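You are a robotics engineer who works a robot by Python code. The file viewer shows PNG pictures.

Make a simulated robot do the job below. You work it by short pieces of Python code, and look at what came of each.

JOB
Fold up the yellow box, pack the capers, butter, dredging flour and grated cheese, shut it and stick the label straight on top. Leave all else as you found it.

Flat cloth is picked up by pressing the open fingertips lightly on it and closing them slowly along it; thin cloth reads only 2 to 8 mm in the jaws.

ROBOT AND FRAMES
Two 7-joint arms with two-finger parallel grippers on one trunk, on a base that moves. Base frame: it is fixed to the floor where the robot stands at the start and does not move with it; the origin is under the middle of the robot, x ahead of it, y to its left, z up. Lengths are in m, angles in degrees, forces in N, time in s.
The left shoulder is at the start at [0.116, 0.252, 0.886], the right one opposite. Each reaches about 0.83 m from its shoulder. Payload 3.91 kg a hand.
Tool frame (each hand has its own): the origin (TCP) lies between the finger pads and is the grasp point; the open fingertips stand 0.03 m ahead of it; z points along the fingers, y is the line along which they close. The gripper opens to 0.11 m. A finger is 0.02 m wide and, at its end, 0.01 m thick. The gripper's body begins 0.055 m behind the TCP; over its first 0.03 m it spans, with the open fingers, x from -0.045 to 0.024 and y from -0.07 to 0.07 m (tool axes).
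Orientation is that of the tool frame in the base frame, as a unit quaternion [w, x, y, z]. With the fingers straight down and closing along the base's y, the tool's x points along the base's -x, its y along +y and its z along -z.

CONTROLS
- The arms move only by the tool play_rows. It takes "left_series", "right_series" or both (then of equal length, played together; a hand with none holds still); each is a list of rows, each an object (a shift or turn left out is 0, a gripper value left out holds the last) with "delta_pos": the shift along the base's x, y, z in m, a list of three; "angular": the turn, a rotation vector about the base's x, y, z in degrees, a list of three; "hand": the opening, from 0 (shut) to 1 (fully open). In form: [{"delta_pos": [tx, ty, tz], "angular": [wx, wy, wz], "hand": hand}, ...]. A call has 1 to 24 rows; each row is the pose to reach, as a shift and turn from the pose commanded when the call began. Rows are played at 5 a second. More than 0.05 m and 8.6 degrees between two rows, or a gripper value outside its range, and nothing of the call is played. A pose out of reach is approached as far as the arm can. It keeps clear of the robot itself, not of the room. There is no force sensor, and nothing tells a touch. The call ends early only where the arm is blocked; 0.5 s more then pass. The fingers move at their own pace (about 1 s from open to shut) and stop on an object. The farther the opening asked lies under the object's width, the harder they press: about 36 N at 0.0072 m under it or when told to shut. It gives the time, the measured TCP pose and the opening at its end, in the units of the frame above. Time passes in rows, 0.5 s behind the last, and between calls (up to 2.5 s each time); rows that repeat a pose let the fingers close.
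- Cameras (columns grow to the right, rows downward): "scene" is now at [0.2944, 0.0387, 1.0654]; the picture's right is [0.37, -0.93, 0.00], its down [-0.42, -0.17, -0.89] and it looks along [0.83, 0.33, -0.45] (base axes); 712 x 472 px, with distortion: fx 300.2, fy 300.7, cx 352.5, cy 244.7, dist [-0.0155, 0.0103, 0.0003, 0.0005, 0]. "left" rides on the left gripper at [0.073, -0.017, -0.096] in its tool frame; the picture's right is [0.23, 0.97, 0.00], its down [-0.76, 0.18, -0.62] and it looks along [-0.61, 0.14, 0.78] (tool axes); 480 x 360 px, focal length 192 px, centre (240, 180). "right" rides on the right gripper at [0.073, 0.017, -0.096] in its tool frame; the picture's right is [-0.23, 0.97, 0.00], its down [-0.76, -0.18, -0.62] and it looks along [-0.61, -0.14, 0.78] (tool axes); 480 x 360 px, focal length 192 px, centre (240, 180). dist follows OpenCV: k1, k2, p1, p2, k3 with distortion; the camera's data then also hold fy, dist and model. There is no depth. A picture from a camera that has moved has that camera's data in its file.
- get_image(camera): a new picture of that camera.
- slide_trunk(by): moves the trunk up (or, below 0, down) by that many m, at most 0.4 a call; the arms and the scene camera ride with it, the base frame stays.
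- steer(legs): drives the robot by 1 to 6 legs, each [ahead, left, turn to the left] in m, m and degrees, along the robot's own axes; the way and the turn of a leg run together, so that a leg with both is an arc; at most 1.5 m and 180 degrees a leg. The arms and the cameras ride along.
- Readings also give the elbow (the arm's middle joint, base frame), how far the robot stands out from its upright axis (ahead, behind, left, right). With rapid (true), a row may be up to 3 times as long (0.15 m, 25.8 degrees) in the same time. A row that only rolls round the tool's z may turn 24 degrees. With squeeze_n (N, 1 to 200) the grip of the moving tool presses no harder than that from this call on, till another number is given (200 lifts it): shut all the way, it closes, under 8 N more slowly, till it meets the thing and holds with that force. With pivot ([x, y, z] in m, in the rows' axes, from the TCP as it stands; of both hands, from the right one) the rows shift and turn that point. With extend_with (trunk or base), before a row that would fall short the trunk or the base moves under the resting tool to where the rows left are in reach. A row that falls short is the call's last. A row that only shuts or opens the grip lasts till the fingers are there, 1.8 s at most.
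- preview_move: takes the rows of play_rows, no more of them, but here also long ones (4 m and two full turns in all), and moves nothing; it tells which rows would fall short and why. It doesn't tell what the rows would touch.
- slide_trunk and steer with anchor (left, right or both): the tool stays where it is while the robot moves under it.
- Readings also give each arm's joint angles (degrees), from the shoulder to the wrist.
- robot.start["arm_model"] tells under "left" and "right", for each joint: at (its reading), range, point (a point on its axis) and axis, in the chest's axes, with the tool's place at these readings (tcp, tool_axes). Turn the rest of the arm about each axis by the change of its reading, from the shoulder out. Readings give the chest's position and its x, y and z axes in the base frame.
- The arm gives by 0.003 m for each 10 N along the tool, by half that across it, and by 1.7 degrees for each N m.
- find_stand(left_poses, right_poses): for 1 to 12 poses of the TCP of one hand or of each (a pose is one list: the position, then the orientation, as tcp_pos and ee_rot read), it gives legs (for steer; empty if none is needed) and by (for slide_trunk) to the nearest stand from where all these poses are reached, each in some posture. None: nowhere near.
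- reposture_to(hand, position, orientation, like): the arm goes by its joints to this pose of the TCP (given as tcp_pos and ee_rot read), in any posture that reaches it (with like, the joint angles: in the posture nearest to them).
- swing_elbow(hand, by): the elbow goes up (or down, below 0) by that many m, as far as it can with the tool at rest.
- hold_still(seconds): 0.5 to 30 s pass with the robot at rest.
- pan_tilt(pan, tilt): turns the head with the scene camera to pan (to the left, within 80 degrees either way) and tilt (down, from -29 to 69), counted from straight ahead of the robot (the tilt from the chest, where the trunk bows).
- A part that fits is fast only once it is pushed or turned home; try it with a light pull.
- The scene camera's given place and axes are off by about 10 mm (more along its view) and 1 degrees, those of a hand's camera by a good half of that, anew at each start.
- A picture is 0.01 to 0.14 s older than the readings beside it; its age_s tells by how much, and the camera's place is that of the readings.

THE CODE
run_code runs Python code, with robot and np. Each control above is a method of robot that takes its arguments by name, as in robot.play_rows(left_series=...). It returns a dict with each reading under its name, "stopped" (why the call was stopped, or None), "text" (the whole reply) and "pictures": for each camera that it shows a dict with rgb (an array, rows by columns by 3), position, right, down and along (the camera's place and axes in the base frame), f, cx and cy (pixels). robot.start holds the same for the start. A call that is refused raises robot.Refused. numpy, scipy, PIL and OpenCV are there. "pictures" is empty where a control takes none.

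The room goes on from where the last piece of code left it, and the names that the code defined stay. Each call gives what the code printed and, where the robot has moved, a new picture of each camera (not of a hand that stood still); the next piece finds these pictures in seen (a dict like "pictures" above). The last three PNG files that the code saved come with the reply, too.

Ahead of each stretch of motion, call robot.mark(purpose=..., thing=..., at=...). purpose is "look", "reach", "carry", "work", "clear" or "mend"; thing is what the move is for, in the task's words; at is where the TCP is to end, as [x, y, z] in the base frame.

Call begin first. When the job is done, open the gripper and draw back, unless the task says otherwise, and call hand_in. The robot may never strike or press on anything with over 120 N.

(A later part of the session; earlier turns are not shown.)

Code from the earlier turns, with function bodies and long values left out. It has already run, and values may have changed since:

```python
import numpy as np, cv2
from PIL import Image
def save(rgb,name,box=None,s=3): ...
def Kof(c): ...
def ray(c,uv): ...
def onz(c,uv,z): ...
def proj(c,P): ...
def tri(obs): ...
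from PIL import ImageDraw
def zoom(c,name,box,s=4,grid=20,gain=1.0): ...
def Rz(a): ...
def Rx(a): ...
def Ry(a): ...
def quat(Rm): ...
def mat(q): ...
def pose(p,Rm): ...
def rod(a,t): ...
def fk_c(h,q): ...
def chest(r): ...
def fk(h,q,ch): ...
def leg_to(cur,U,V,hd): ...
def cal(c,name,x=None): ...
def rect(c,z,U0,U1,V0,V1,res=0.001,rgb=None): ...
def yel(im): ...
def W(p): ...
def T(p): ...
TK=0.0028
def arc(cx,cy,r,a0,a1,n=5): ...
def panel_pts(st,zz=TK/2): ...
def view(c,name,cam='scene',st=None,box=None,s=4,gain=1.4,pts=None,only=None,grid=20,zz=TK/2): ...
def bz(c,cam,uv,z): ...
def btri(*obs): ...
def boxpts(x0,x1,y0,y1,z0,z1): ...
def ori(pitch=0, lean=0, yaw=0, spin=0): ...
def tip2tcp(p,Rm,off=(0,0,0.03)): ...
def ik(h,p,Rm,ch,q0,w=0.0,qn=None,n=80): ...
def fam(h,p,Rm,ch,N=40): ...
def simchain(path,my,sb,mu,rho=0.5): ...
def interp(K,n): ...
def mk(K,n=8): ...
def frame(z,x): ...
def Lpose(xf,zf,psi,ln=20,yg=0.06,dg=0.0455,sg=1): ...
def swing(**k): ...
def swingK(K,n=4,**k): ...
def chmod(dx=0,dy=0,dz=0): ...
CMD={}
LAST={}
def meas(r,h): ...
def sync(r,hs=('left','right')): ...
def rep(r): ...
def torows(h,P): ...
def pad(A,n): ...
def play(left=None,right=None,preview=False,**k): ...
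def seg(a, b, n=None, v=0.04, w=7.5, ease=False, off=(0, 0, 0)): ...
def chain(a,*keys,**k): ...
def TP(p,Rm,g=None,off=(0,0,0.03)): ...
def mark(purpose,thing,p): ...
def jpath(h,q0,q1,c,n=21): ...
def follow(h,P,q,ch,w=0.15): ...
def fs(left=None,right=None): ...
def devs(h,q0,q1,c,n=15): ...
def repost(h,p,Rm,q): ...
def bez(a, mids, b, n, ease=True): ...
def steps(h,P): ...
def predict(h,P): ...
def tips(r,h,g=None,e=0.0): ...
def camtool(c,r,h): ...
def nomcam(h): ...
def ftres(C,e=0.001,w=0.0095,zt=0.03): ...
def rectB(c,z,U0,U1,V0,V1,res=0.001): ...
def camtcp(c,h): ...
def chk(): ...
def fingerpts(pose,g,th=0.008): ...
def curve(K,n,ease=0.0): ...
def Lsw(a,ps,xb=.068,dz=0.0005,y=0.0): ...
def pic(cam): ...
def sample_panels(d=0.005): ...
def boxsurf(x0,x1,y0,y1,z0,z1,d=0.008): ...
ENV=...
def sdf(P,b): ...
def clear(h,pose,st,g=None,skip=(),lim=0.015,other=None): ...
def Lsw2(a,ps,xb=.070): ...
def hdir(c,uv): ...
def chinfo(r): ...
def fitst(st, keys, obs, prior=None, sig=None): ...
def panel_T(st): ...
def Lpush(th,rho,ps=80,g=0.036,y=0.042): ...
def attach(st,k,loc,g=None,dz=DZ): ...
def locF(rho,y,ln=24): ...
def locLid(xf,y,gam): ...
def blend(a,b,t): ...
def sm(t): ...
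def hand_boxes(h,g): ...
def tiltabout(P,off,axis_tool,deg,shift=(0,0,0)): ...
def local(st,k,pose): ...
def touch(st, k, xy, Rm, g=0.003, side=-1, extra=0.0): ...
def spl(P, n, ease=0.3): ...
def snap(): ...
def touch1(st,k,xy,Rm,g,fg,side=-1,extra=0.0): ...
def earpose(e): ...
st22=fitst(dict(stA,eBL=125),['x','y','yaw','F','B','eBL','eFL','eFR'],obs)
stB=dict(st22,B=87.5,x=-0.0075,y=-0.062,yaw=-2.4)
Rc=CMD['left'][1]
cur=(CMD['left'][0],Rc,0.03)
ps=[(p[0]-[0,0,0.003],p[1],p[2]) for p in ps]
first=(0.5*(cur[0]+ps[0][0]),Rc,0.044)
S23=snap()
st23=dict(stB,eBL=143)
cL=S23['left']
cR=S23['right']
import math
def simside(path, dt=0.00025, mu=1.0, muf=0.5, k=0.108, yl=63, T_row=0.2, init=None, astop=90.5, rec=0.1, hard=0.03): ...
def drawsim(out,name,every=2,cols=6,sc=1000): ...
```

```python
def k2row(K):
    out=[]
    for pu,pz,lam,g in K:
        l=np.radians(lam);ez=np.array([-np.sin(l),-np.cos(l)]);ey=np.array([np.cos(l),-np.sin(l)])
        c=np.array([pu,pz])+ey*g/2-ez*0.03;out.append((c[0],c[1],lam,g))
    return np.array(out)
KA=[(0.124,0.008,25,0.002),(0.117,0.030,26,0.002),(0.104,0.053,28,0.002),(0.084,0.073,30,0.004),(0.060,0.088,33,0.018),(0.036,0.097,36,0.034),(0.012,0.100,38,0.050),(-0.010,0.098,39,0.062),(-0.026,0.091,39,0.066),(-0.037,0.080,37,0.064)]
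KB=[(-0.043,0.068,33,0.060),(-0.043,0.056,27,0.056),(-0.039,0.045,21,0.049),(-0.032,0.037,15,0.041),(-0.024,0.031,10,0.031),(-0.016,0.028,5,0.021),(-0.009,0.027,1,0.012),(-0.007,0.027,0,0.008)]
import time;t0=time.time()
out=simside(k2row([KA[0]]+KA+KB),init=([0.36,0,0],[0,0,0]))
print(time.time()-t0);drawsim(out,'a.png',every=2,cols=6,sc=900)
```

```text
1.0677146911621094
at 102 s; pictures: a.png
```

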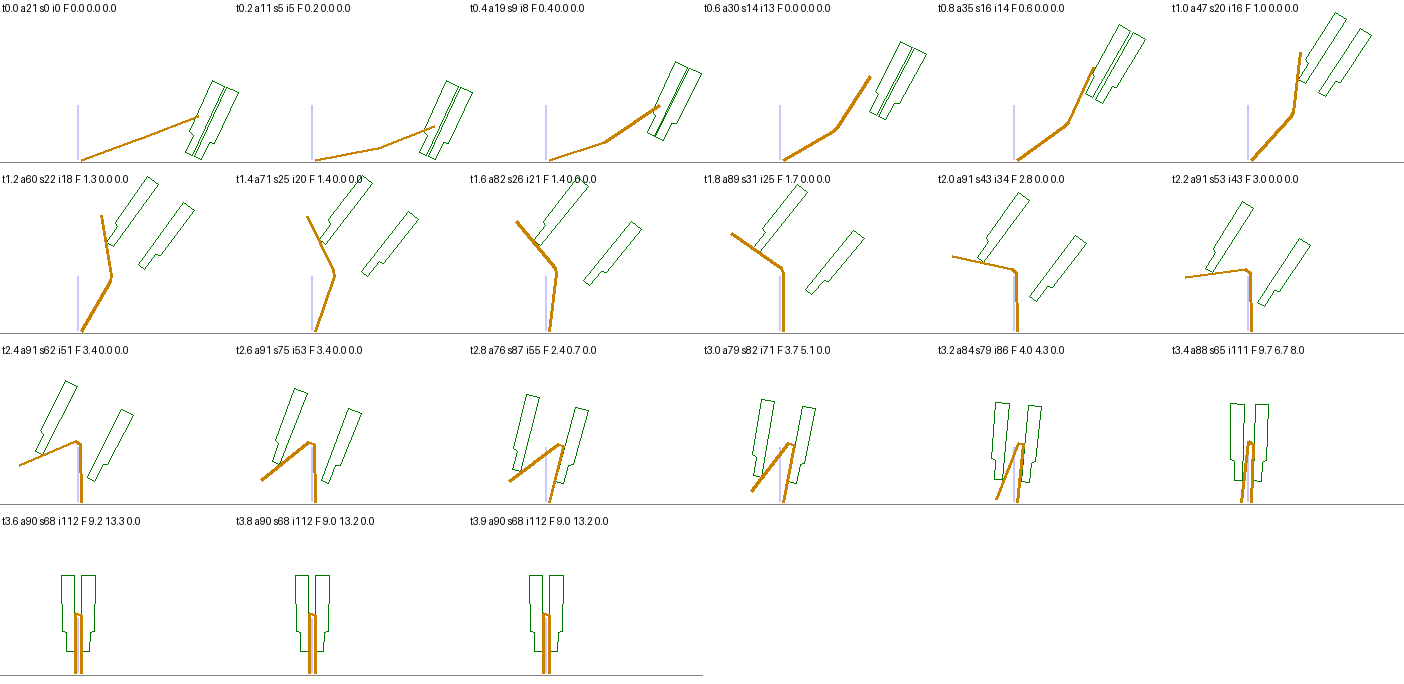

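```python
stC=dict(x=-0.009,y=-0.0597,yaw=-1.5,F=79,B=86,lid=-7,tuck=0,eBR=90,eFR=73,eFL=69,eBL=78)
RH0=(CMD['right'][0].copy(),CMD['right'][1].copy(),0.0)
piv=np.array([0.012,-0.1825,0.003])
def rollpose(P,a,piv=piv,dz=0):
    Rm=Rx(a);return (piv+Rm@(P[0]-piv)+[0,0,dz],Rm@P[1],P[2])
def rollst(st,a,piv=piv):
    s=dict(st);c=piv+Rx(a)@(np.array([st['x'],st['y'],0.001])-piv);s.update(y=c[1],z=c[2]-0.001,roll=a,oR=a,oL=-3,sL=-1,iL=-1);return s
ROLL=12
for a in (6,10,12): predict('right',[rollpose(RH0,b) for b in np.linspace(0,a,5)])
sR=rollst(stC,ROLL);TT=panel_T(sR);print('edge',(TT['iL'][0]@[0,0.251,0]+TT['iL'][1]).round(4))
print(clear('right',rollpose(RH0,ROLL),sR,g=0.003))
YC=0.0555;XC=-0.006
def Lpose(pu,pz,lam,g,yaw=-1.5,pitch=0):
    Rm=ori(pitch,lam,yaw,0)
    return TP([XC,YC+pu,pz],Rm,g,off=(0,-g/2,0.03))
cur=(CMD['left'][0],CMD['left'][1],0.046)
under=Lpose(0.123,0.008,27,0.002)
above=Lpose(0.123+0.062*np.tan(np.radians(27))+0.004,0.07,27,0.002)
w1=TP([0.016,0.035,0.082],ori(10,33,0,8),0.04)
w2=TP([0.0,0.13,0.118],ori(4,29,-1,3),0.008)
w3=TP([-0.005,0.205,0.112],ori(0,27,-1.5,0),0.002)
PL=spl([cur,w1,w2,w3,above,under],14,ease=0.3)
rolls=[0,0,0,0,1,3.5,6.5,9.5,11.5,12,12,12,12,12]
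PR=[rollpose(RH0,a) for a in rolls]
print(steps('left',PL),steps('right',PR));predict('left',PL)
for i,(p,a) in enumerate(zip(PL,rolls)):
    print(i,(p[0]+p[1]@[0,0,.03]).round(3),round(p[2],3),clear('left',p,rollst(stC,a),lim=0.02))
```

```text
right err 0.0 margin [81. 82. 46. 29. 36. 51. 57.] step 2.0 end [  84.   62.  -95.  115. -125.   59. -115.] elbow end [-0.22 -0.43  0.33] y range -0.43 -0.42
right err 0.0 margin [81. 82. 46. 29. 36. 51. 54.] step 3.0 end [  83.   64.  -94.  115. -122.   54. -118.] elbow end [-0.23 -0.43  0.33] y range -0.43 -0.42
right err 0.0 margin [81. 82. 46. 29. 36. 51. 53.] step 3.0 end [  83.   65.  -93.  114. -120.   52. -119.] elbow end [-0.23 -0.44  0.33] y range -0.44 -0.42
edge [-0.0025  0.1848  0.0684]
base:f+tip:-1 eFR:f-car:8 eBR:f-tip:-1 oR:f-tip:-1 table:f-tip:1
(np.float64(0.034), np.float64(2.6)) (np.float64(0.002), np.float64(3.0))
left err 0.0 margin [ 98.  30.  78.  35.  85.  33. 110.] step 5.0 end [ 67.  35. -69. 100.  72. -68.  52.] elbow end [-0.19  0.52  0.22] y range 0.38 0.55
0 [0.022 0.008 0.054] 0.045 eBL:f+:1
1 [0.019 0.022 0.071] 0.043 eBL:f+tip:5
2 [0.015 0.039 0.085] 0.039 eBL:f+tip:5
3 [0.011 0.062 0.098] 0.031 
4 [0.006 0.088 0.11 ] 0.02 
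5 [0.002 0.116 0.117] 0.011 
6 [-0.001  0.146  0.118] 0.006 
7 [-0.003  0.18   0.116] 0.003 
8 [-0.005  0.204  0.112] 0.002 
9 [-0.006  0.213  0.092] 0.002 
10 [-0.006  0.215  0.064] 0.002 iL:f-tip:19
11 [-0.006  0.208  0.042] 0.002 iL:f-:17 rack:rail:16
12 [-0.006  0.195  0.023] 0.002 iL:f-:13 rack:rail:9 table:f+tip:18
13 [-0.006  0.179  0.008] 0.002 iL:f-:6 rack:house:16 table:f+tip:3
at 102 s; pictures: none, as the robot has not moved
```

```python
under=Lpose(0.120,0.0085,26,0.002)
above=Lpose(0.149,0.07,26,0.002)
w3=TP([-0.005,0.195,0.112],ori(0,26.5,-1.5,0),0.002)
w1=TP([0.016,0.035,0.084],ori(10,33,0,8),0.03)
w2=TP([0.0,0.125,0.118],ori(4,29,-1,3),0.002)
PL=spl([cur,w1,w2,w3,above,under],14,ease=0.3)
for i,(p,a) in enumerate(zip(PL,rolls)):
    if i>7: print(i,(p[0]+p[1]@[0,0,.03]).round(3),round(p[2],3),clear('left',p,rollst(stC,a),lim=0.025))
PR=[rollpose(RH0,a)[:2] for a in rolls]
```

```text
8 [-0.005  0.194  0.112] 0.002 
9 [-0.006  0.203  0.092] 0.002 
10 [-0.006  0.205  0.064] 0.002 iL:f-tip:10
11 [-0.006  0.2    0.043] 0.002 iL:f-:9 rack:rail:20
12 [-0.006  0.19   0.024] 0.002 iL:f-:7 rack:rail:16 table:f+tip:20
13 [-0.006  0.176  0.008] 0.002 iL:f-:2 rack:house:21 table:f+tip:3
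at 102 s; pictures: none, as the robot has not moved
```

```python
mark('reach','yellow box: left side wall',PL[-1][0])
r=play(left=PL,right=PR,squeeze_n=200)
S24=snap()
view(S24['scene'],'a.png','scene',sR,box=(260,160,620,410),s=3.2,gain=1.3)
view(S24['left'],'b.png','left',sR,s=2.4,gain=1.6)
```

```text
t 105.7 stopped None
  left tcp [-0.0055  0.1909  0.0329] tip [-0.0059  0.1778  0.0059] err mm [ 0.2  1.4 -2.1] deg [0.  0.1 0. ] gap 0.0 
     q [50.4, 24.1, -44.5, 99.4, 58.1, -86.5, 44.8] elbow [-0.23  0.47  0.15]
  right tcp [ 0.0024 -0.1773  0.0345] tip [ 0.0102 -0.1714  0.0062] err mm [ 0.7  2.5 -0.1] deg [-0.2  0.3 -0.1] gap 0.0023 
     q [88.9, 64.0, -100.6, 114.0, -119.3, 50.3, -117.2] elbow [-0.23 -0.43  0.34]
at 106 s; pictures: scene, right, left, a.png, b.png
```

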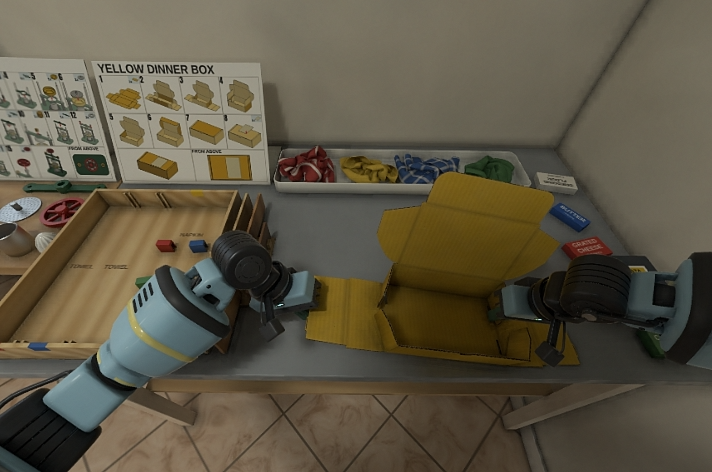

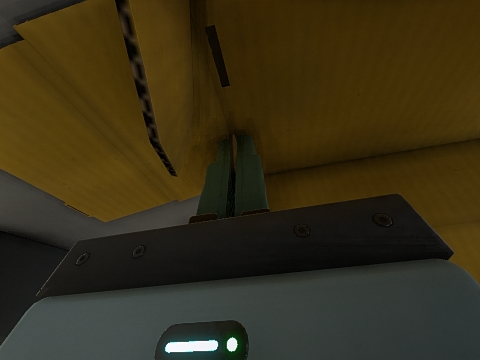

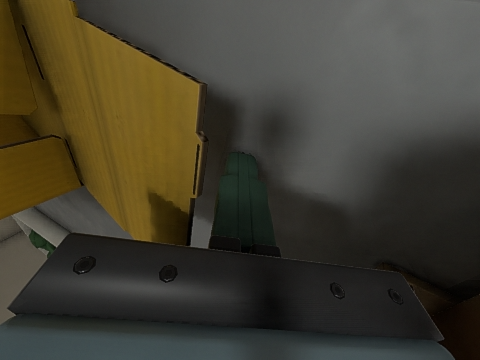

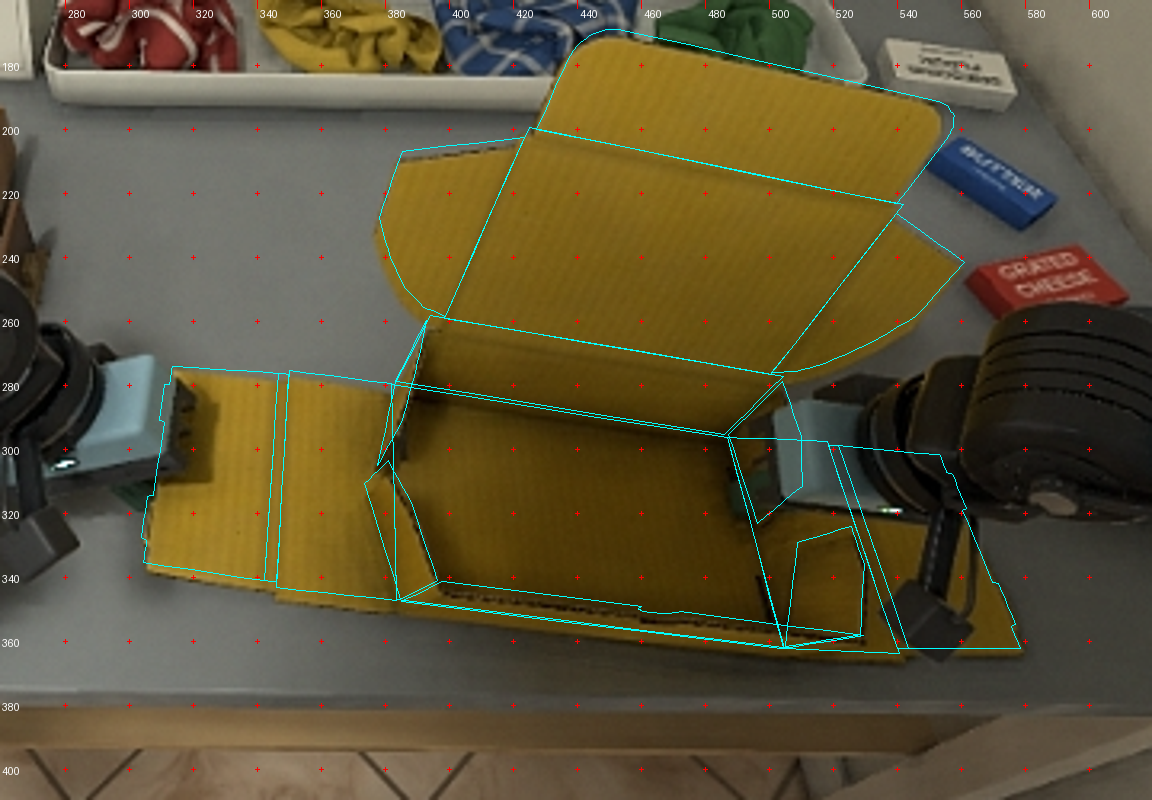

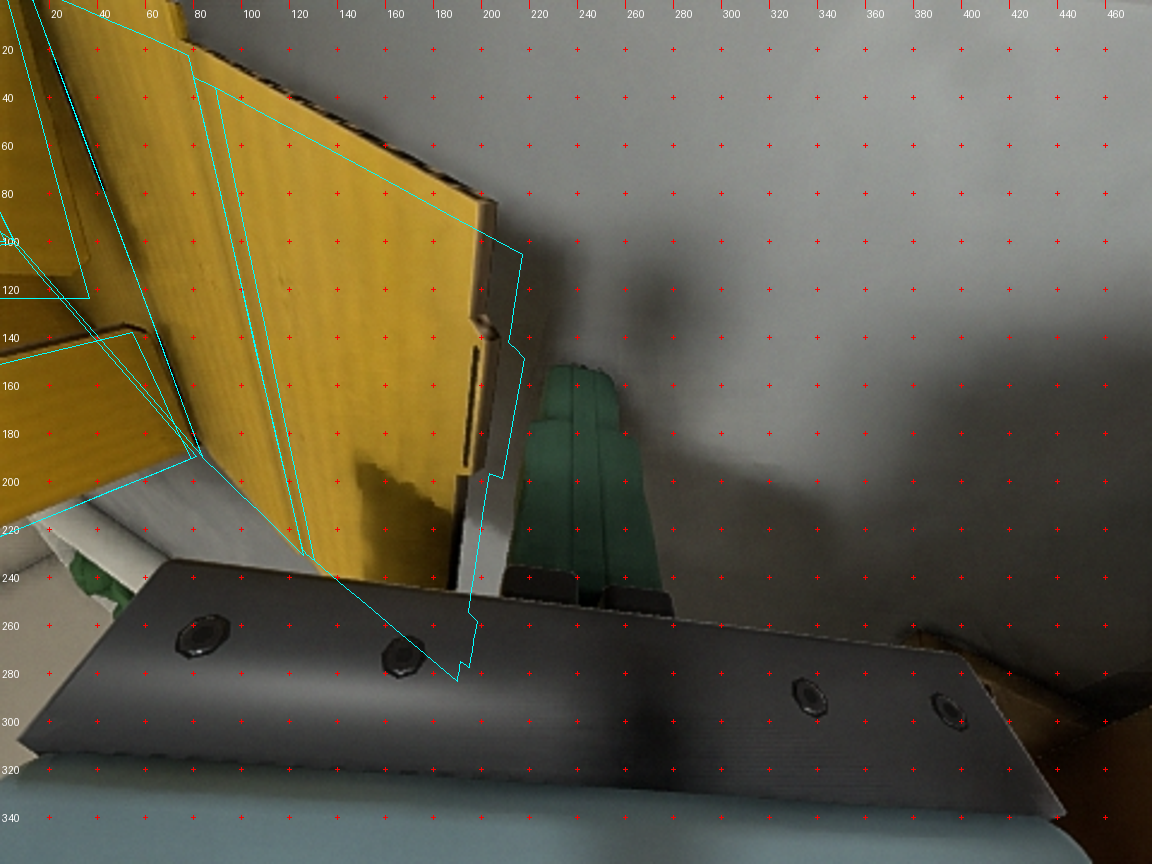

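```python
cL=S24['left'];cS=S24['scene'];cR=S24['right']
print(btri((cL,'left',(202.5,82.5)),(cS,'scene',(305.5,337.5))))
obs=[(cL,'left','iL',(-0.0615,0.251),(202.5,82.5)),(cL,'left','oL',(-0.068,0.18),(73,1)),(cL,'left','eBL',(0.0695,0.176),(53,135)),(cL,'left','eFL',(-0.0695,0.176),(34,112)),(cL,'left','base',(0.0675,0.115),(81,187)),
(cS,'scene','iL',(-0.0615,0.251),(305.5,337.5)),(cS,'scene','oL',(-0.068,0.18),(346,347)),(cS,'scene','iL',(0.0615,0.251),(314,275.5)),(cS,'scene','F',(-0.1328,0.1124),(397,344.5)),(cS,'scene','F',(-0.1328,-0.1124),(529,360)),(cS,'scene','oR',(-0.068,-0.18),(541,365)),(cS,'scene','eBL',(0.13,0.1124),(393.5,262))]
s24=fitst(sR,['x','y','z','yaw','roll','oL','a','F','B','eBL','eFL'],obs)
TT=panel_T(s24);print('edge',(TT['iL'][0]@[0,0.251,0]+TT['iL'][1]).round(4))
pl=meas(LAST['r'],'left');print(clear('left',(pl[0],pl[1],0.0),s24,lim=0.03))
view(cL,'a.png','left',s24,s=2.4,gain=1.6)
```

```text
(array([-0.0696,  0.1832,  0.0739]), array([0.0003, 0.0003]))
{'x': -0.0126, 'y': -0.063, 'z': 0.0281, 'yaw': -0.8, 'roll': 11.4, 'oL': 1.9, 'a': -2.7, 'F': 81.3, 'B': 83.8, 'eBL': 74.5, 'eFL': 82.9} [0.7, -0.7, -1.3, 1.7, 0.1, -0.1, 0.5, -0.8, -0.2, -0.7, -0.9, 0.4, 0.4, -0.5, -0.6, -1.7, 0.6, 1.2, 0.4, 0.2, -0.1, 0.3, -0.9, -0.5]
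edge [-0.009   0.1832  0.0766]
iL:f-car:9 rack:house:18 table:f+tip:2
at 106 s; pictures: a.png
```

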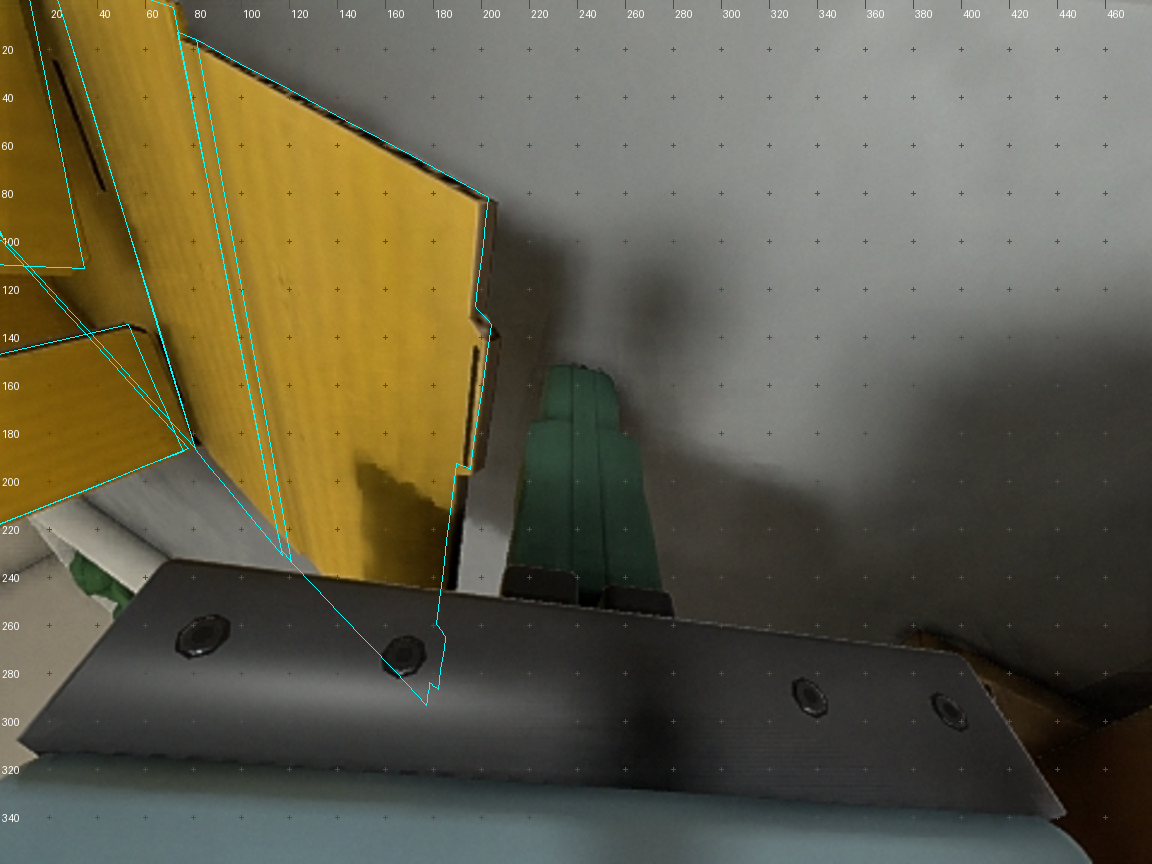

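```python
KA=[(0.115,0.014,26,0.002),(0.110,0.028,26,0.002),(0.102,0.046,27,0.002),(0.089,0.064,29,0.002),(0.073,0.080,31,0.008),(0.054,0.091,33,0.021),(0.033,0.098,35,0.036),(0.011,0.100,37,0.050),(-0.010,0.098,38,0.060),(-0.026,0.091,38,0.064),(-0.037,0.080,36,0.062),(-0.043,0.068,32,0.058)]
KB=[(-0.044,0.056,26,0.054),(-0.041,0.045,20,0.048),(-0.035,0.036,14,0.041),(-0.027,0.029,9,0.031),(-0.019,0.025,5,0.022),(-0.012,0.023,2,0.013),(-0.0085,0.022,0,0.008),(-0.007,0.022,0,0.007)]
for mu,du in [(1.0,0),(0.4,0),(1.5,0),(1.0,0.004),(1.0,-0.004)]:
    rows=k2row([KA[0],KA[0]]+KA+KB);rows[:,0]+=du
    out=simside(rows,init=([0.6,0.2,0.2],[0,0,0]),mu=mu)
    print(mu,du,' | '.join('%.0f %.0f %.0f F%.0f'%(*np.degrees(o[1]),max(o[4])) for o in out[8::4]))
    if mu==1.0 and du==0: drawsim(out,'a.png',every=2,cols=6,sc=900)
```

```text
1.0 0 26 13 12 F0 | 40 17 15 F1 | 61 22 19 F1 | 82 26 21 F1 | 91 43 34 F3 | 91 62 50 F3 | 82 85 55 F3 | 85 79 84 F9 | 91 64 115 F34 | 91 64 116 F35
0.4 0 25 14 13 F0 | 40 18 15 F1 | 57 27 23 F1 | 63 42 37 F1 | 74 50 47 F3 | 84 61 55 F2 | 81 82 58 F4 | 85 88 76 F6 | 91 65 114 F31 | 91 65 115 F32
1.5 0 27 13 12 F0 | 41 17 14 F1 | 63 21 17 F1 | 84 24 19 F2 | 91 44 33 F3 | 91 63 49 F4 | 91 88 51 F4 | 85 88 75 F12 | 91 65 115 F36 | 90 67 113 F38
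1.0 0.004 25 13 12 F0 | 38 17 15 F1 | 58 23 19 F1 | 78 28 24 F1 | 89 43 36 F2 | 91 63 51 F4 | 75 87 56 F2 | 82 80 87 F5 | 87 74 108 F22 | 87 73 109 F39
1.0 -0.004 27 14 12 F0 | 44 16 13 F1 | 63 23 19 F1 | 84 26 22 F1 | 91 44 35 F3 | 91 60 50 F9 | 91 82 54 F8 | 91 89 71 F42 | 90 69 104 F15 | 89 67 107 F14
at 106 s; pictures: a.png
```

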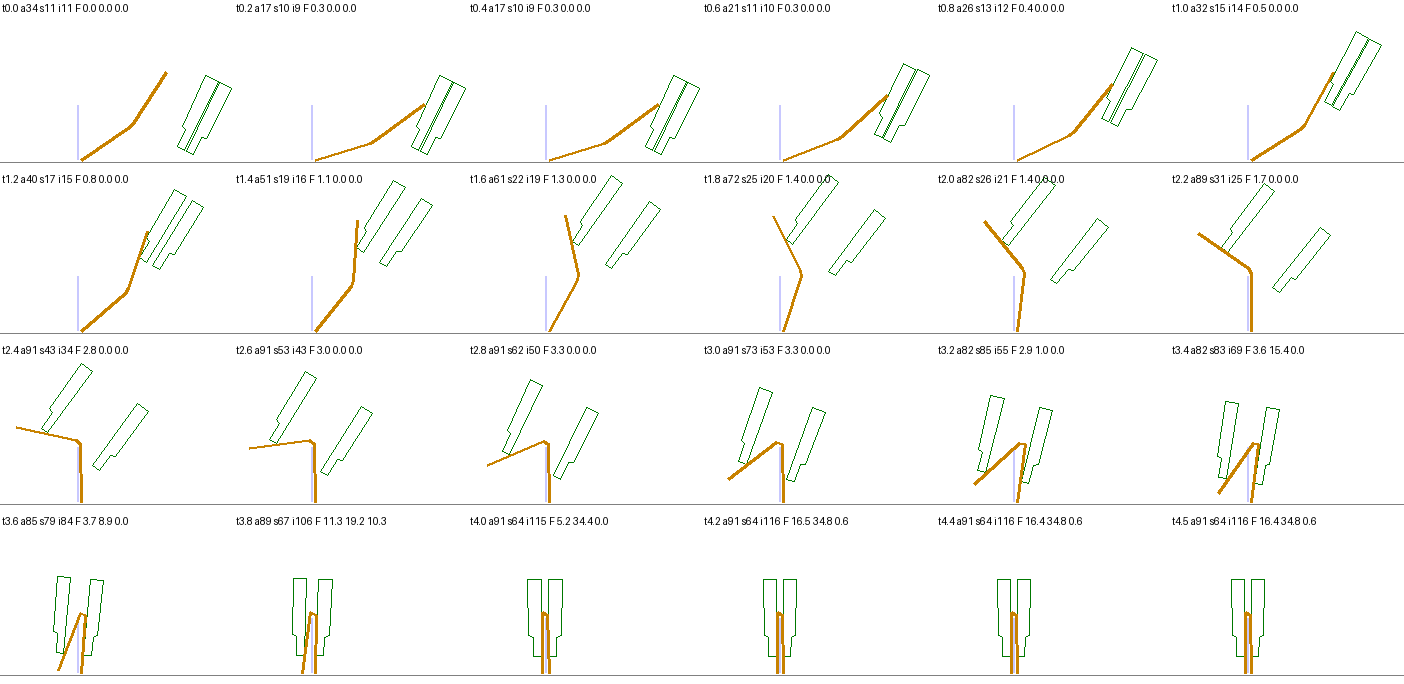

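```python
XC=-0.007
PL=[Lpose(*k) for k in KA]
rolls=[10,6.5,3,0.8,0]
PR=[rollpose(RH0,a)[:2] for a in rolls]
print(steps('left',PL),steps('right',PR));predict('left',PL)
mark('work','yellow box: left side wall',PL[-1][0])
r=play(left=PL,right=PR)
S25=snap()
s25=dict(stC,oL=90,sL=53,iL=43,eFL=90,eBL=90)
view(S25['scene'],'a.png','scene',s25,box=(280,160,600,400),s=3.6,gain=1.3)
view(S25['left'],'b.png','left',s25,s=2.4,gain=1.6)
```

```text
(np.float64(0.021), np.float64(4.0)) (np.float64(0.002), np.float64(3.5))
left err 0.0 margin [100.  39.  79.  40.  92.  30. 109.] step 3.0 end [ 70.  16. -68.  94.  67. -71.  63.] elbow end [-0.15  0.42  0.21] y range 0.42 0.49
t 108.7 stopped None
  left tcp [-0.006   0.0515  0.0815] tip [-0.0064  0.0356  0.0561] err mm [-0.1 -1.4  3.4] deg [-0.2 -0.   0. ] gap 0.0581 
     q [56.0, 7.3, -48.9, 94.0, 53.6, -85.9, 54.3] elbow [-0.2   0.38  0.15]
  right tcp [ 0.0043 -0.1728  0.0351] tip [ 0.0123 -0.173   0.0062] err mm [2.7 0.5 1.8] deg [-0.2  0.2 -0.7] gap 0.0023 
     q [90.3, 58.3, -101.6, 115.1, -127.0, 64.0, -110.0] elbow [-0.2  -0.42  0.34]
at 109 s; pictures: scene, right, left, a.png, b.png
```

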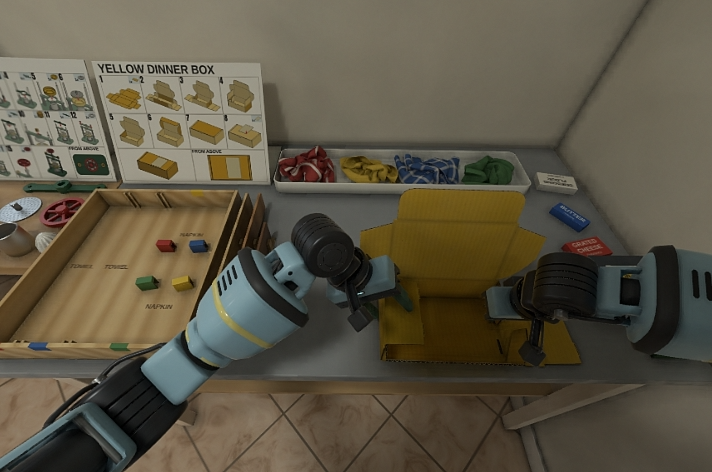

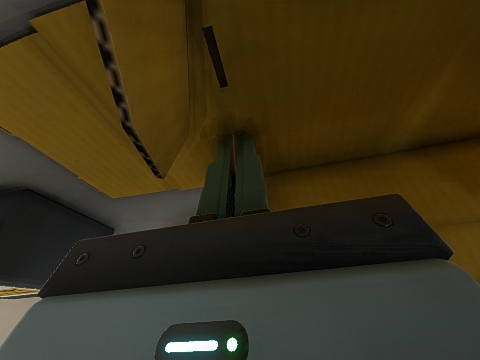

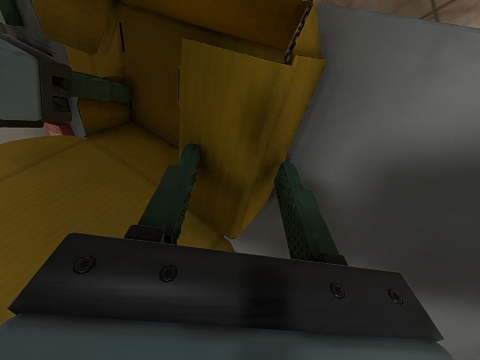

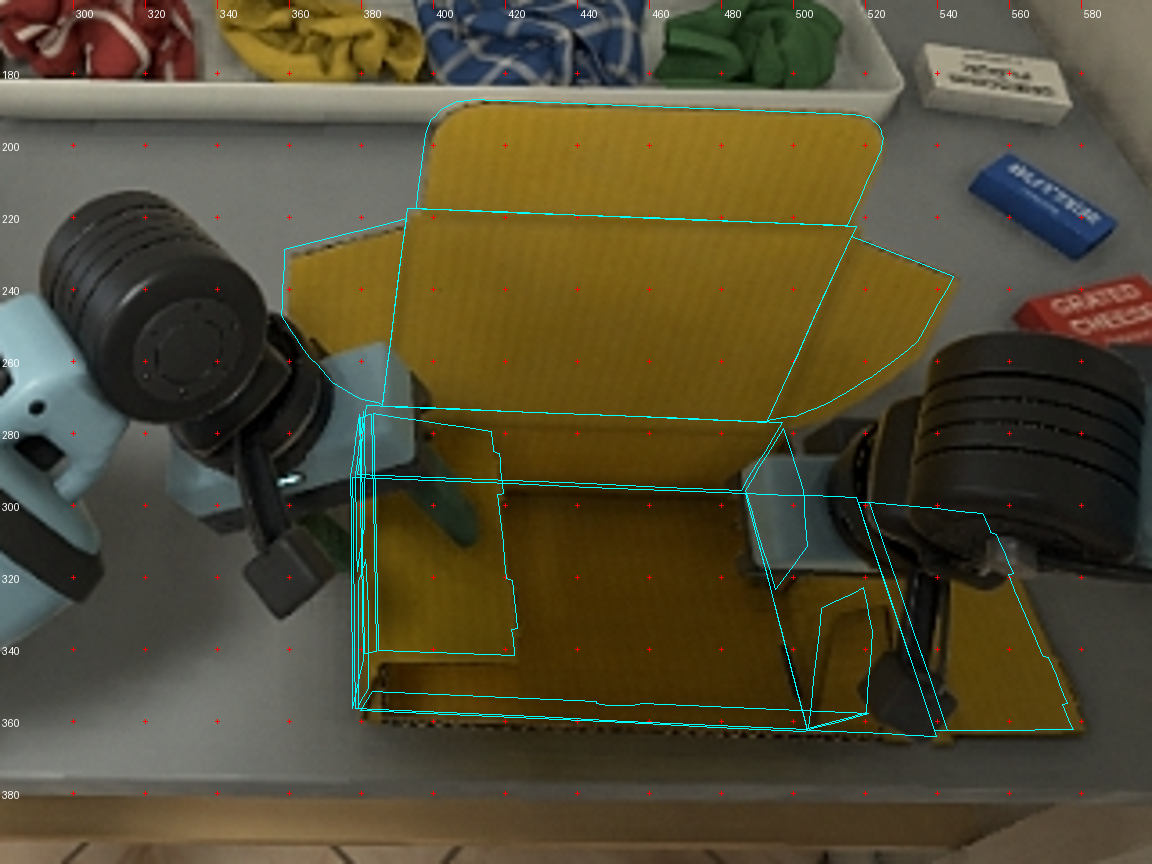

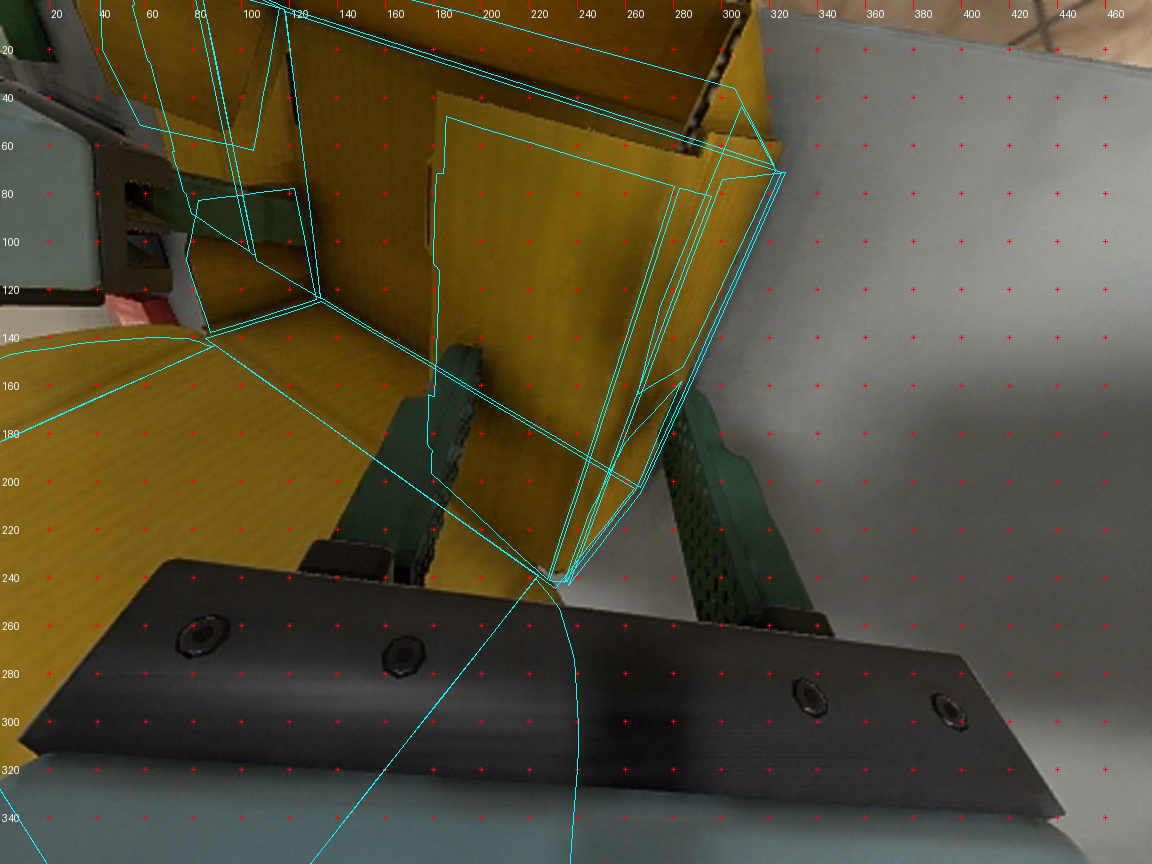

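```python
zoom(S25['left'],'a.png',(220,0,360,130),s=8,gain=2.0,grid=10)
zoom(S25['scene'],'b.png',(360,300,560,380),s=6,gain=2.0,grid=10)
zoom(S25['right'],'c.png',(0,0,320,240),s=3.6,gain=2.0,grid=20)
```

```text
at 109 s; pictures: a.png, b.png, c.png
```

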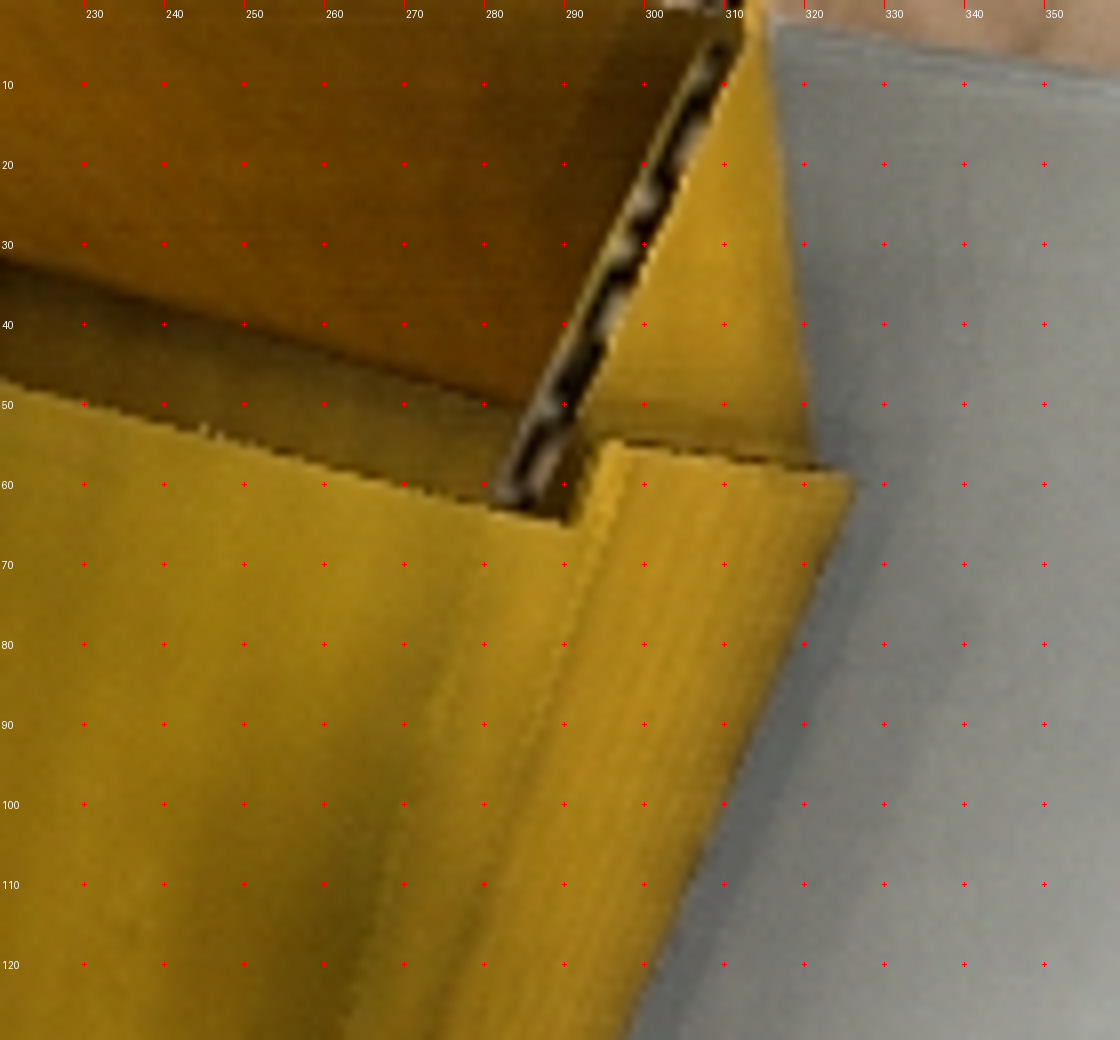

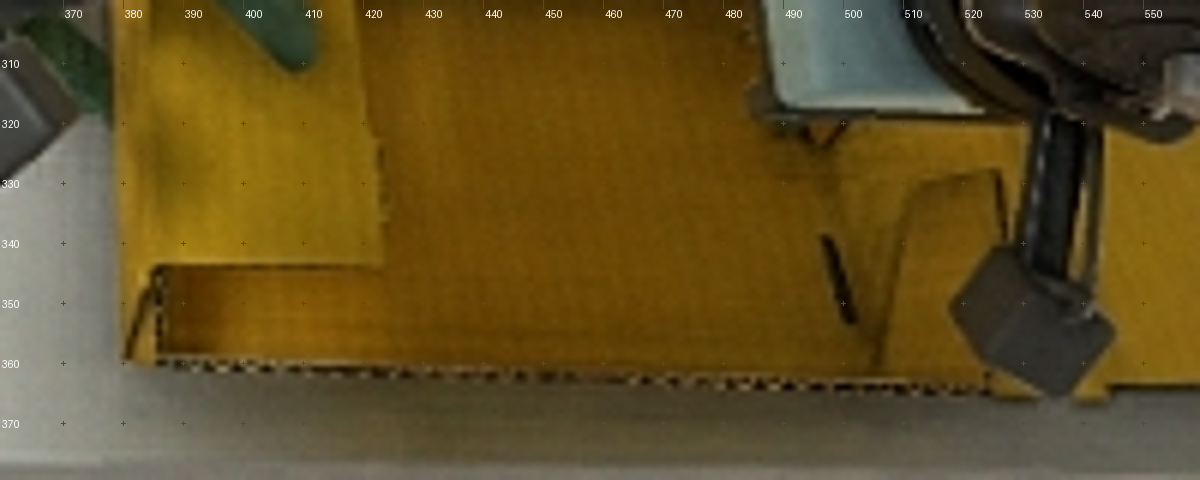

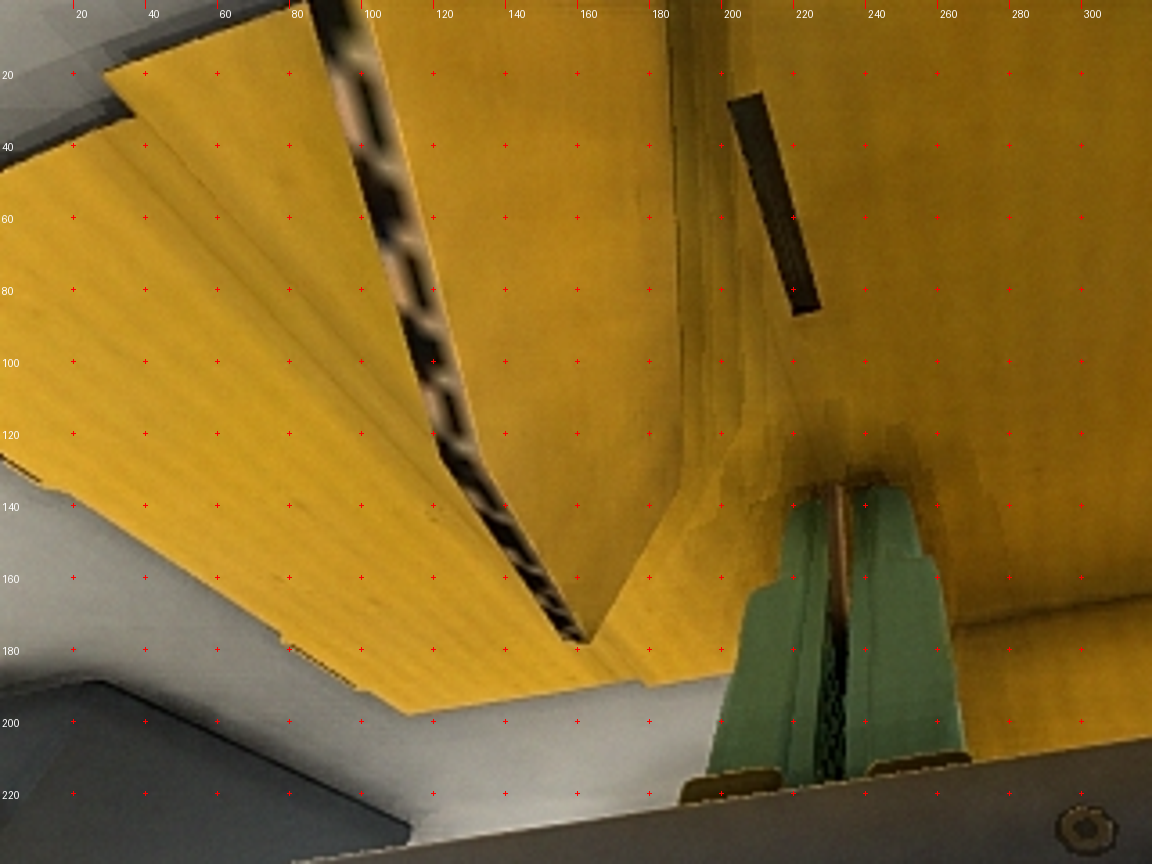

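```python
cL=S25['left'];cS=S25['scene'];cR=S25['right']
obs=[(cL,'left','iL',(-0.0615,0.251),(181,37.5)),(cL,'left','oL',(-0.068,0.18,0),(296,55)),(cL,'left','oL',(-0.068,0.115,0),(326,59)),(cL,'left','sL',(-0.065,0.18,0),(291,65)),(cL,'left','eFL',(-0.129,0.1124),(311,1)),
(cS,'scene','iL',(-0.0615,0.251),(423,343.5)),(cS,'scene','F',(-0.1328,0.1124),(386,360)),(cS,'scene','F',(-0.1328,-0.1124),(524.5,364.5)),(cS,'scene','oR',(-0.068,-0.18),(544,366)),(cS,'scene','eFR',(-0.115,-0.176),(525.5,327.5)),
(cR,'right','oR',(-0.068,-0.18),(28.5,19.5)),(cR,'right','iR',(0.0615,-0.251),(113,197.5)),(cR,'right','oR',(0.068,-0.18),(180,190)),(cR,'right','eFR',(-0.115,-0.176),(161,177)),(cR,'right','eFR',(-0.1275,-0.151),(126,125)),(cR,'right','base',(-0.036,-0.1098,TK),(215,56)),]
s25=fitst(dict(s25,F=70),['x','y','yaw','F','eFR','oL','sL','iL','roll'],obs)
view(cL,'a.png','left',s25,s=2.4,gain=1.6)
view(cS,'b.png','scene',s25,box=(280,160,600,400),s=3.6,gain=1.3)
```

```text
{'x': -0.0128, 'y': -0.0635, 'yaw': -0.3, 'F': 71.9, 'eFR': 74.1, 'oL': 91.6, 'sL': 22.2, 'iL': 73.8, 'roll': -0.4} [0.2, -0.5, -0.2, 0.6, 0.2, 1.0, 1.1, -1.8, 1.8, 1.6, 1.9, 0.9, 0.1, 0.7, 0.7, -0.6, -1.0, -2.1, -1.3, -1.8, 2.1, -0.9, -0.6, -1.2, -0.0, -2.2, 1.1, 1.8, -1.7, 0.2, -3.3, 0.1]
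at 109 s; pictures: a.png, b.png
```

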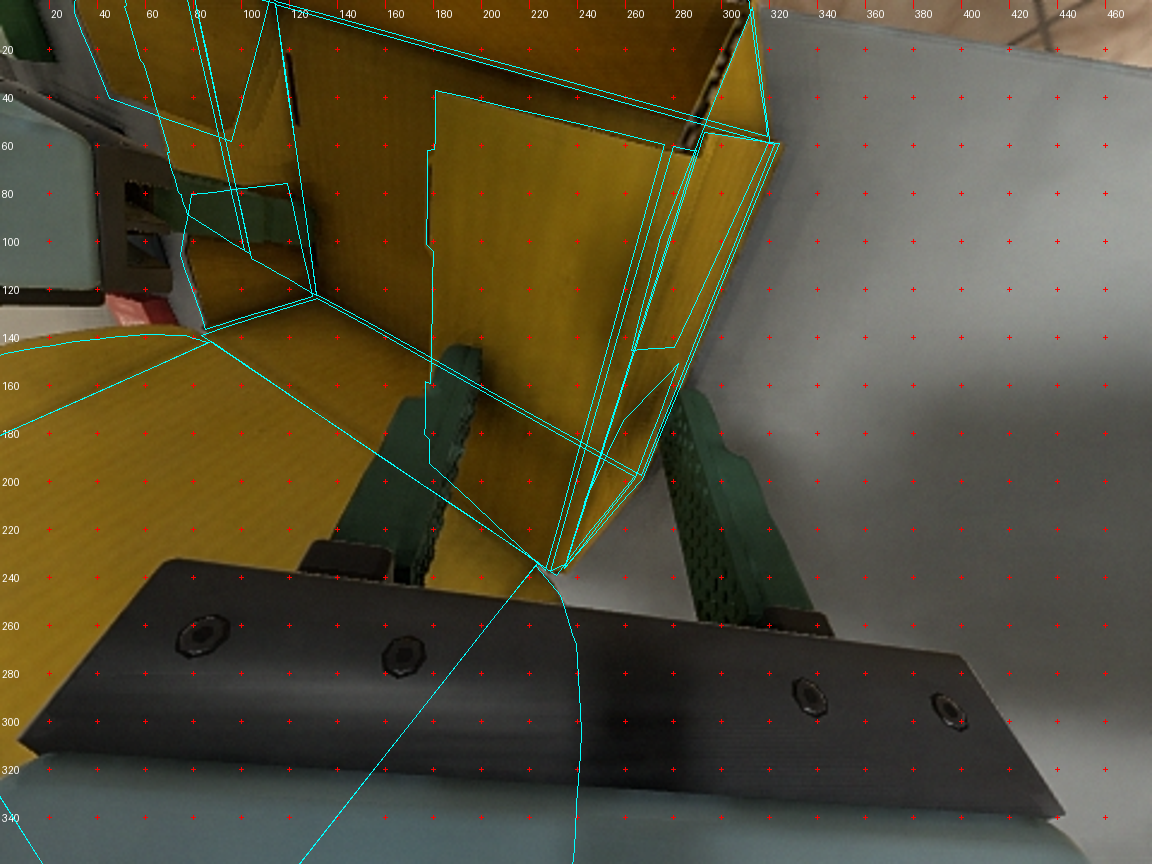

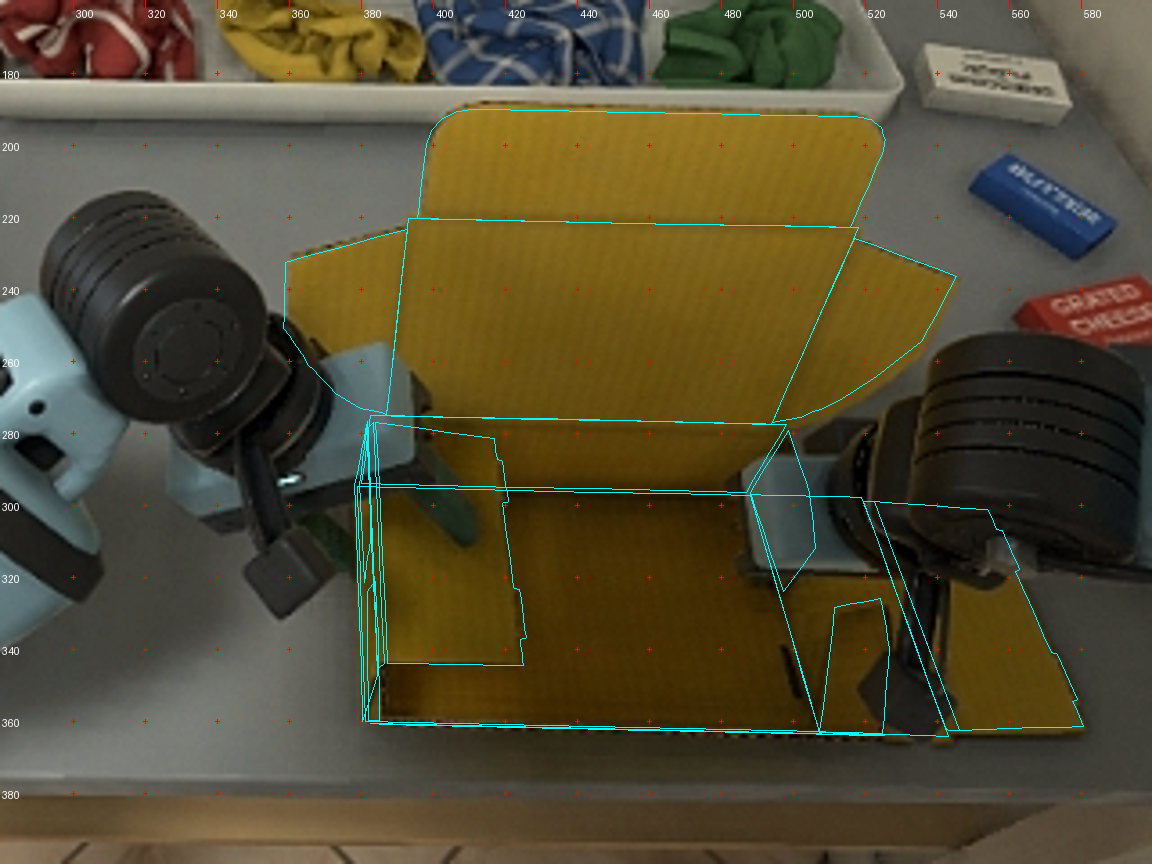

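```python
print(bz(cL,'left',(326.3,59),0.001).round(4),bz(cL,'left',(298,129),0.001).round(4),bz(cL,'left',(298,55.3),0.067).round(4),bz(cL,'left',(274.5,129),0.067).round(4),bz(cL,'left',(293.5,55),0.067).round(4))
print(btri((cL,'left',(181,37.5)),(cS,'scene',(423,343.5))))
print(btri((cL,'left',(326.3,59)),(cS,'scene',(380,360))))
for uv in [(202,27.5),(211.5,25.5),(220,87),(227.5,85.5)]:
    p=bz(cR,'right',uv,0.0028);print(uv,p.round(4))
for z in (0.066,0.069,0.072): print(z,bz(cL,'left',(284,62),z).round(4),bz(cL,'left',(309,4),z-0.007).round(4))
```

```text
[-0.0806  0.0544  0.001 ] [-0.0288  0.0546  0.001 ] [-0.0804  0.0543  0.067 ] [-0.0458  0.0547  0.067 ] [-0.0801  0.0523  0.067 ]
(array([-0.0742, -0.0121,  0.0704]), array([0., 0.]))
(array([-0.0805,  0.0543,  0.0024]), array([0.0003, 0.0003]))
(202, 27.5) [-0.0614 -0.1734  0.0028]
(211.5, 25.5) [-0.061  -0.1689  0.0028]
(220, 87) [-0.0329 -0.174   0.0028]
(227.5, 85.5) [-0.0327 -0.1696  0.0028]
0.066 [-0.0765  0.0486  0.066 ] [-0.0983  0.0494  0.059 ]
0.069 [-0.0767  0.0497  0.069 ] [-0.0979  0.0504  0.062 ]
0.072 [-0.0769  0.0507  0.072 ] [-0.0974  0.0514  0.065 ]
at 109 s; pictures: none, as the robot has not moved
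```

```python
YC=0.0535
KB=[(-0.043,0.056,26,0.054),(-0.041,0.045,20,0.048),(-0.035,0.036,14,0.041),(-0.027,0.030,9,0.031),(-0.020,0.027,5,0.023),(-0.014,0.026,2.5,0.016),(-0.010,0.0255,1,0.0115),(-0.0075,0.025,0,0.009),(-0.0075,0.023,0,0.009),(-0.0075,0.020,0,0.009)]
gaps=[0.056,0.051,0.044,0.035,0.026,0.019,0.012,0.0065,0.0065,0.0065]
PL=[Lpose(*k,yaw=-1.0+min(i,4)*0.25)[:2]+(g,) for i,(k,g) in enumerate(zip(KB,gaps))]
print(steps('left',PL));predict('left',PL)
sE=dict(s25,oL=90,sL=90,iL=90)
print(clear('left',PL[-1],sE,lim=0.03,other=RH0))
mark('work','yellow box: left inner wall',PL[-1][0])
r=play(left=PL)
S26=snap()
view(S26['scene'],'a.png','scene',None,box=(300,200,600,400),s=3.8,gain=1.6)
view(S26['left'],'b.png','left',None,s=2.4,gain=2.0)
```

```text
(np.float64(0.009), np.float64(6.0))
left err 0.0 margin [84. 25. 58. 52. 97. 24. 95.] step 6.0 end [ 86.   2. -89.  80.  67. -86.  77.] elbow end [-0.1   0.34  0.27] y range 0.34 0.37
base:f-tip:18 lid:plug:19 tuck:plug:26 eFL:f+tip:3 eBL:f+:2 oL:f+:-1 sL:f-:-3 iL:f-tip:-5 dL:plug:19 table:f-tip:20
t 111.2 stopped stopped in row 10 (left hand): the arm was blocked; the commanded pose is now the measured one
  left tcp [-0.0041  0.0382  0.086 ] tip [-0.0037  0.0349  0.0562] err mm [  2.9 -12.3  36. ] deg [-6.2 -0.7 -0.9] gap 0.046 
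     q [66.6, -2.7, -59.1, 84.7, 43.2, -104.1, 63.9] elbow [-0.15  0.31  0.19]
  right tcp [ 0.0053 -0.1729  0.0367] tip [ 0.0132 -0.1729  0.0078] err mm [3.6 0.4 3.4] deg [ 0.1  0.2 -0.4] gap 0.0023 
     q [90.5, 58.1, -101.4, 115.0, -126.6, 64.2, -110.2] elbow [-0.2  -0.41  0.33]
t: 111.2
left_tcp_pos: [0.6978, 0.1477, 0.8848]
left_ee_rot: [0.017, -0.195, 0.979, -0.052]
left_finger_gap: 0.046
left_joint angles: [66.6, -2.7, -59.1, 84.7, 43.2, -104.1, 63.9]
left_elbow: [0.4505, 0.3407, 0.9898]
right_tcp_pos: [0.7904, -0.0422, 0.8355]
right_ee_rot: [0.13, -0.198, 0.971, 0.027]
right_finger_gap: 0.0023
right_joint angles: [90.5, 58.1, -101.4, 115.0, -126.6, 64.2, -110.2]
right_elbow: [0.697, -0.3434, 1.1332]
left joints allow a turn about the tool's z of: [250.0, -100.0]
trunk travel left (down, up): [-0.46, 0.055]
robot x, y, heading: [0.2706, 0.023, 25.0]
stands out: [0.485, 0.28, 0.315, 0.59]
chest position: [0.2921, 0.0375, 1.2085]
chest axes: [[0.8544, 0.4027, -0.3283], [-0.4263, 0.9046, 0.0002], [0.2971, 0.1398, 0.9446]]
head pan, tilt: [0.0, 49.9]
stopped in row 10 (left hand): the arm was blocked; the commanded pose is now the measured one
at 112 s; pictures: scene, left, a.png, b.png
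```

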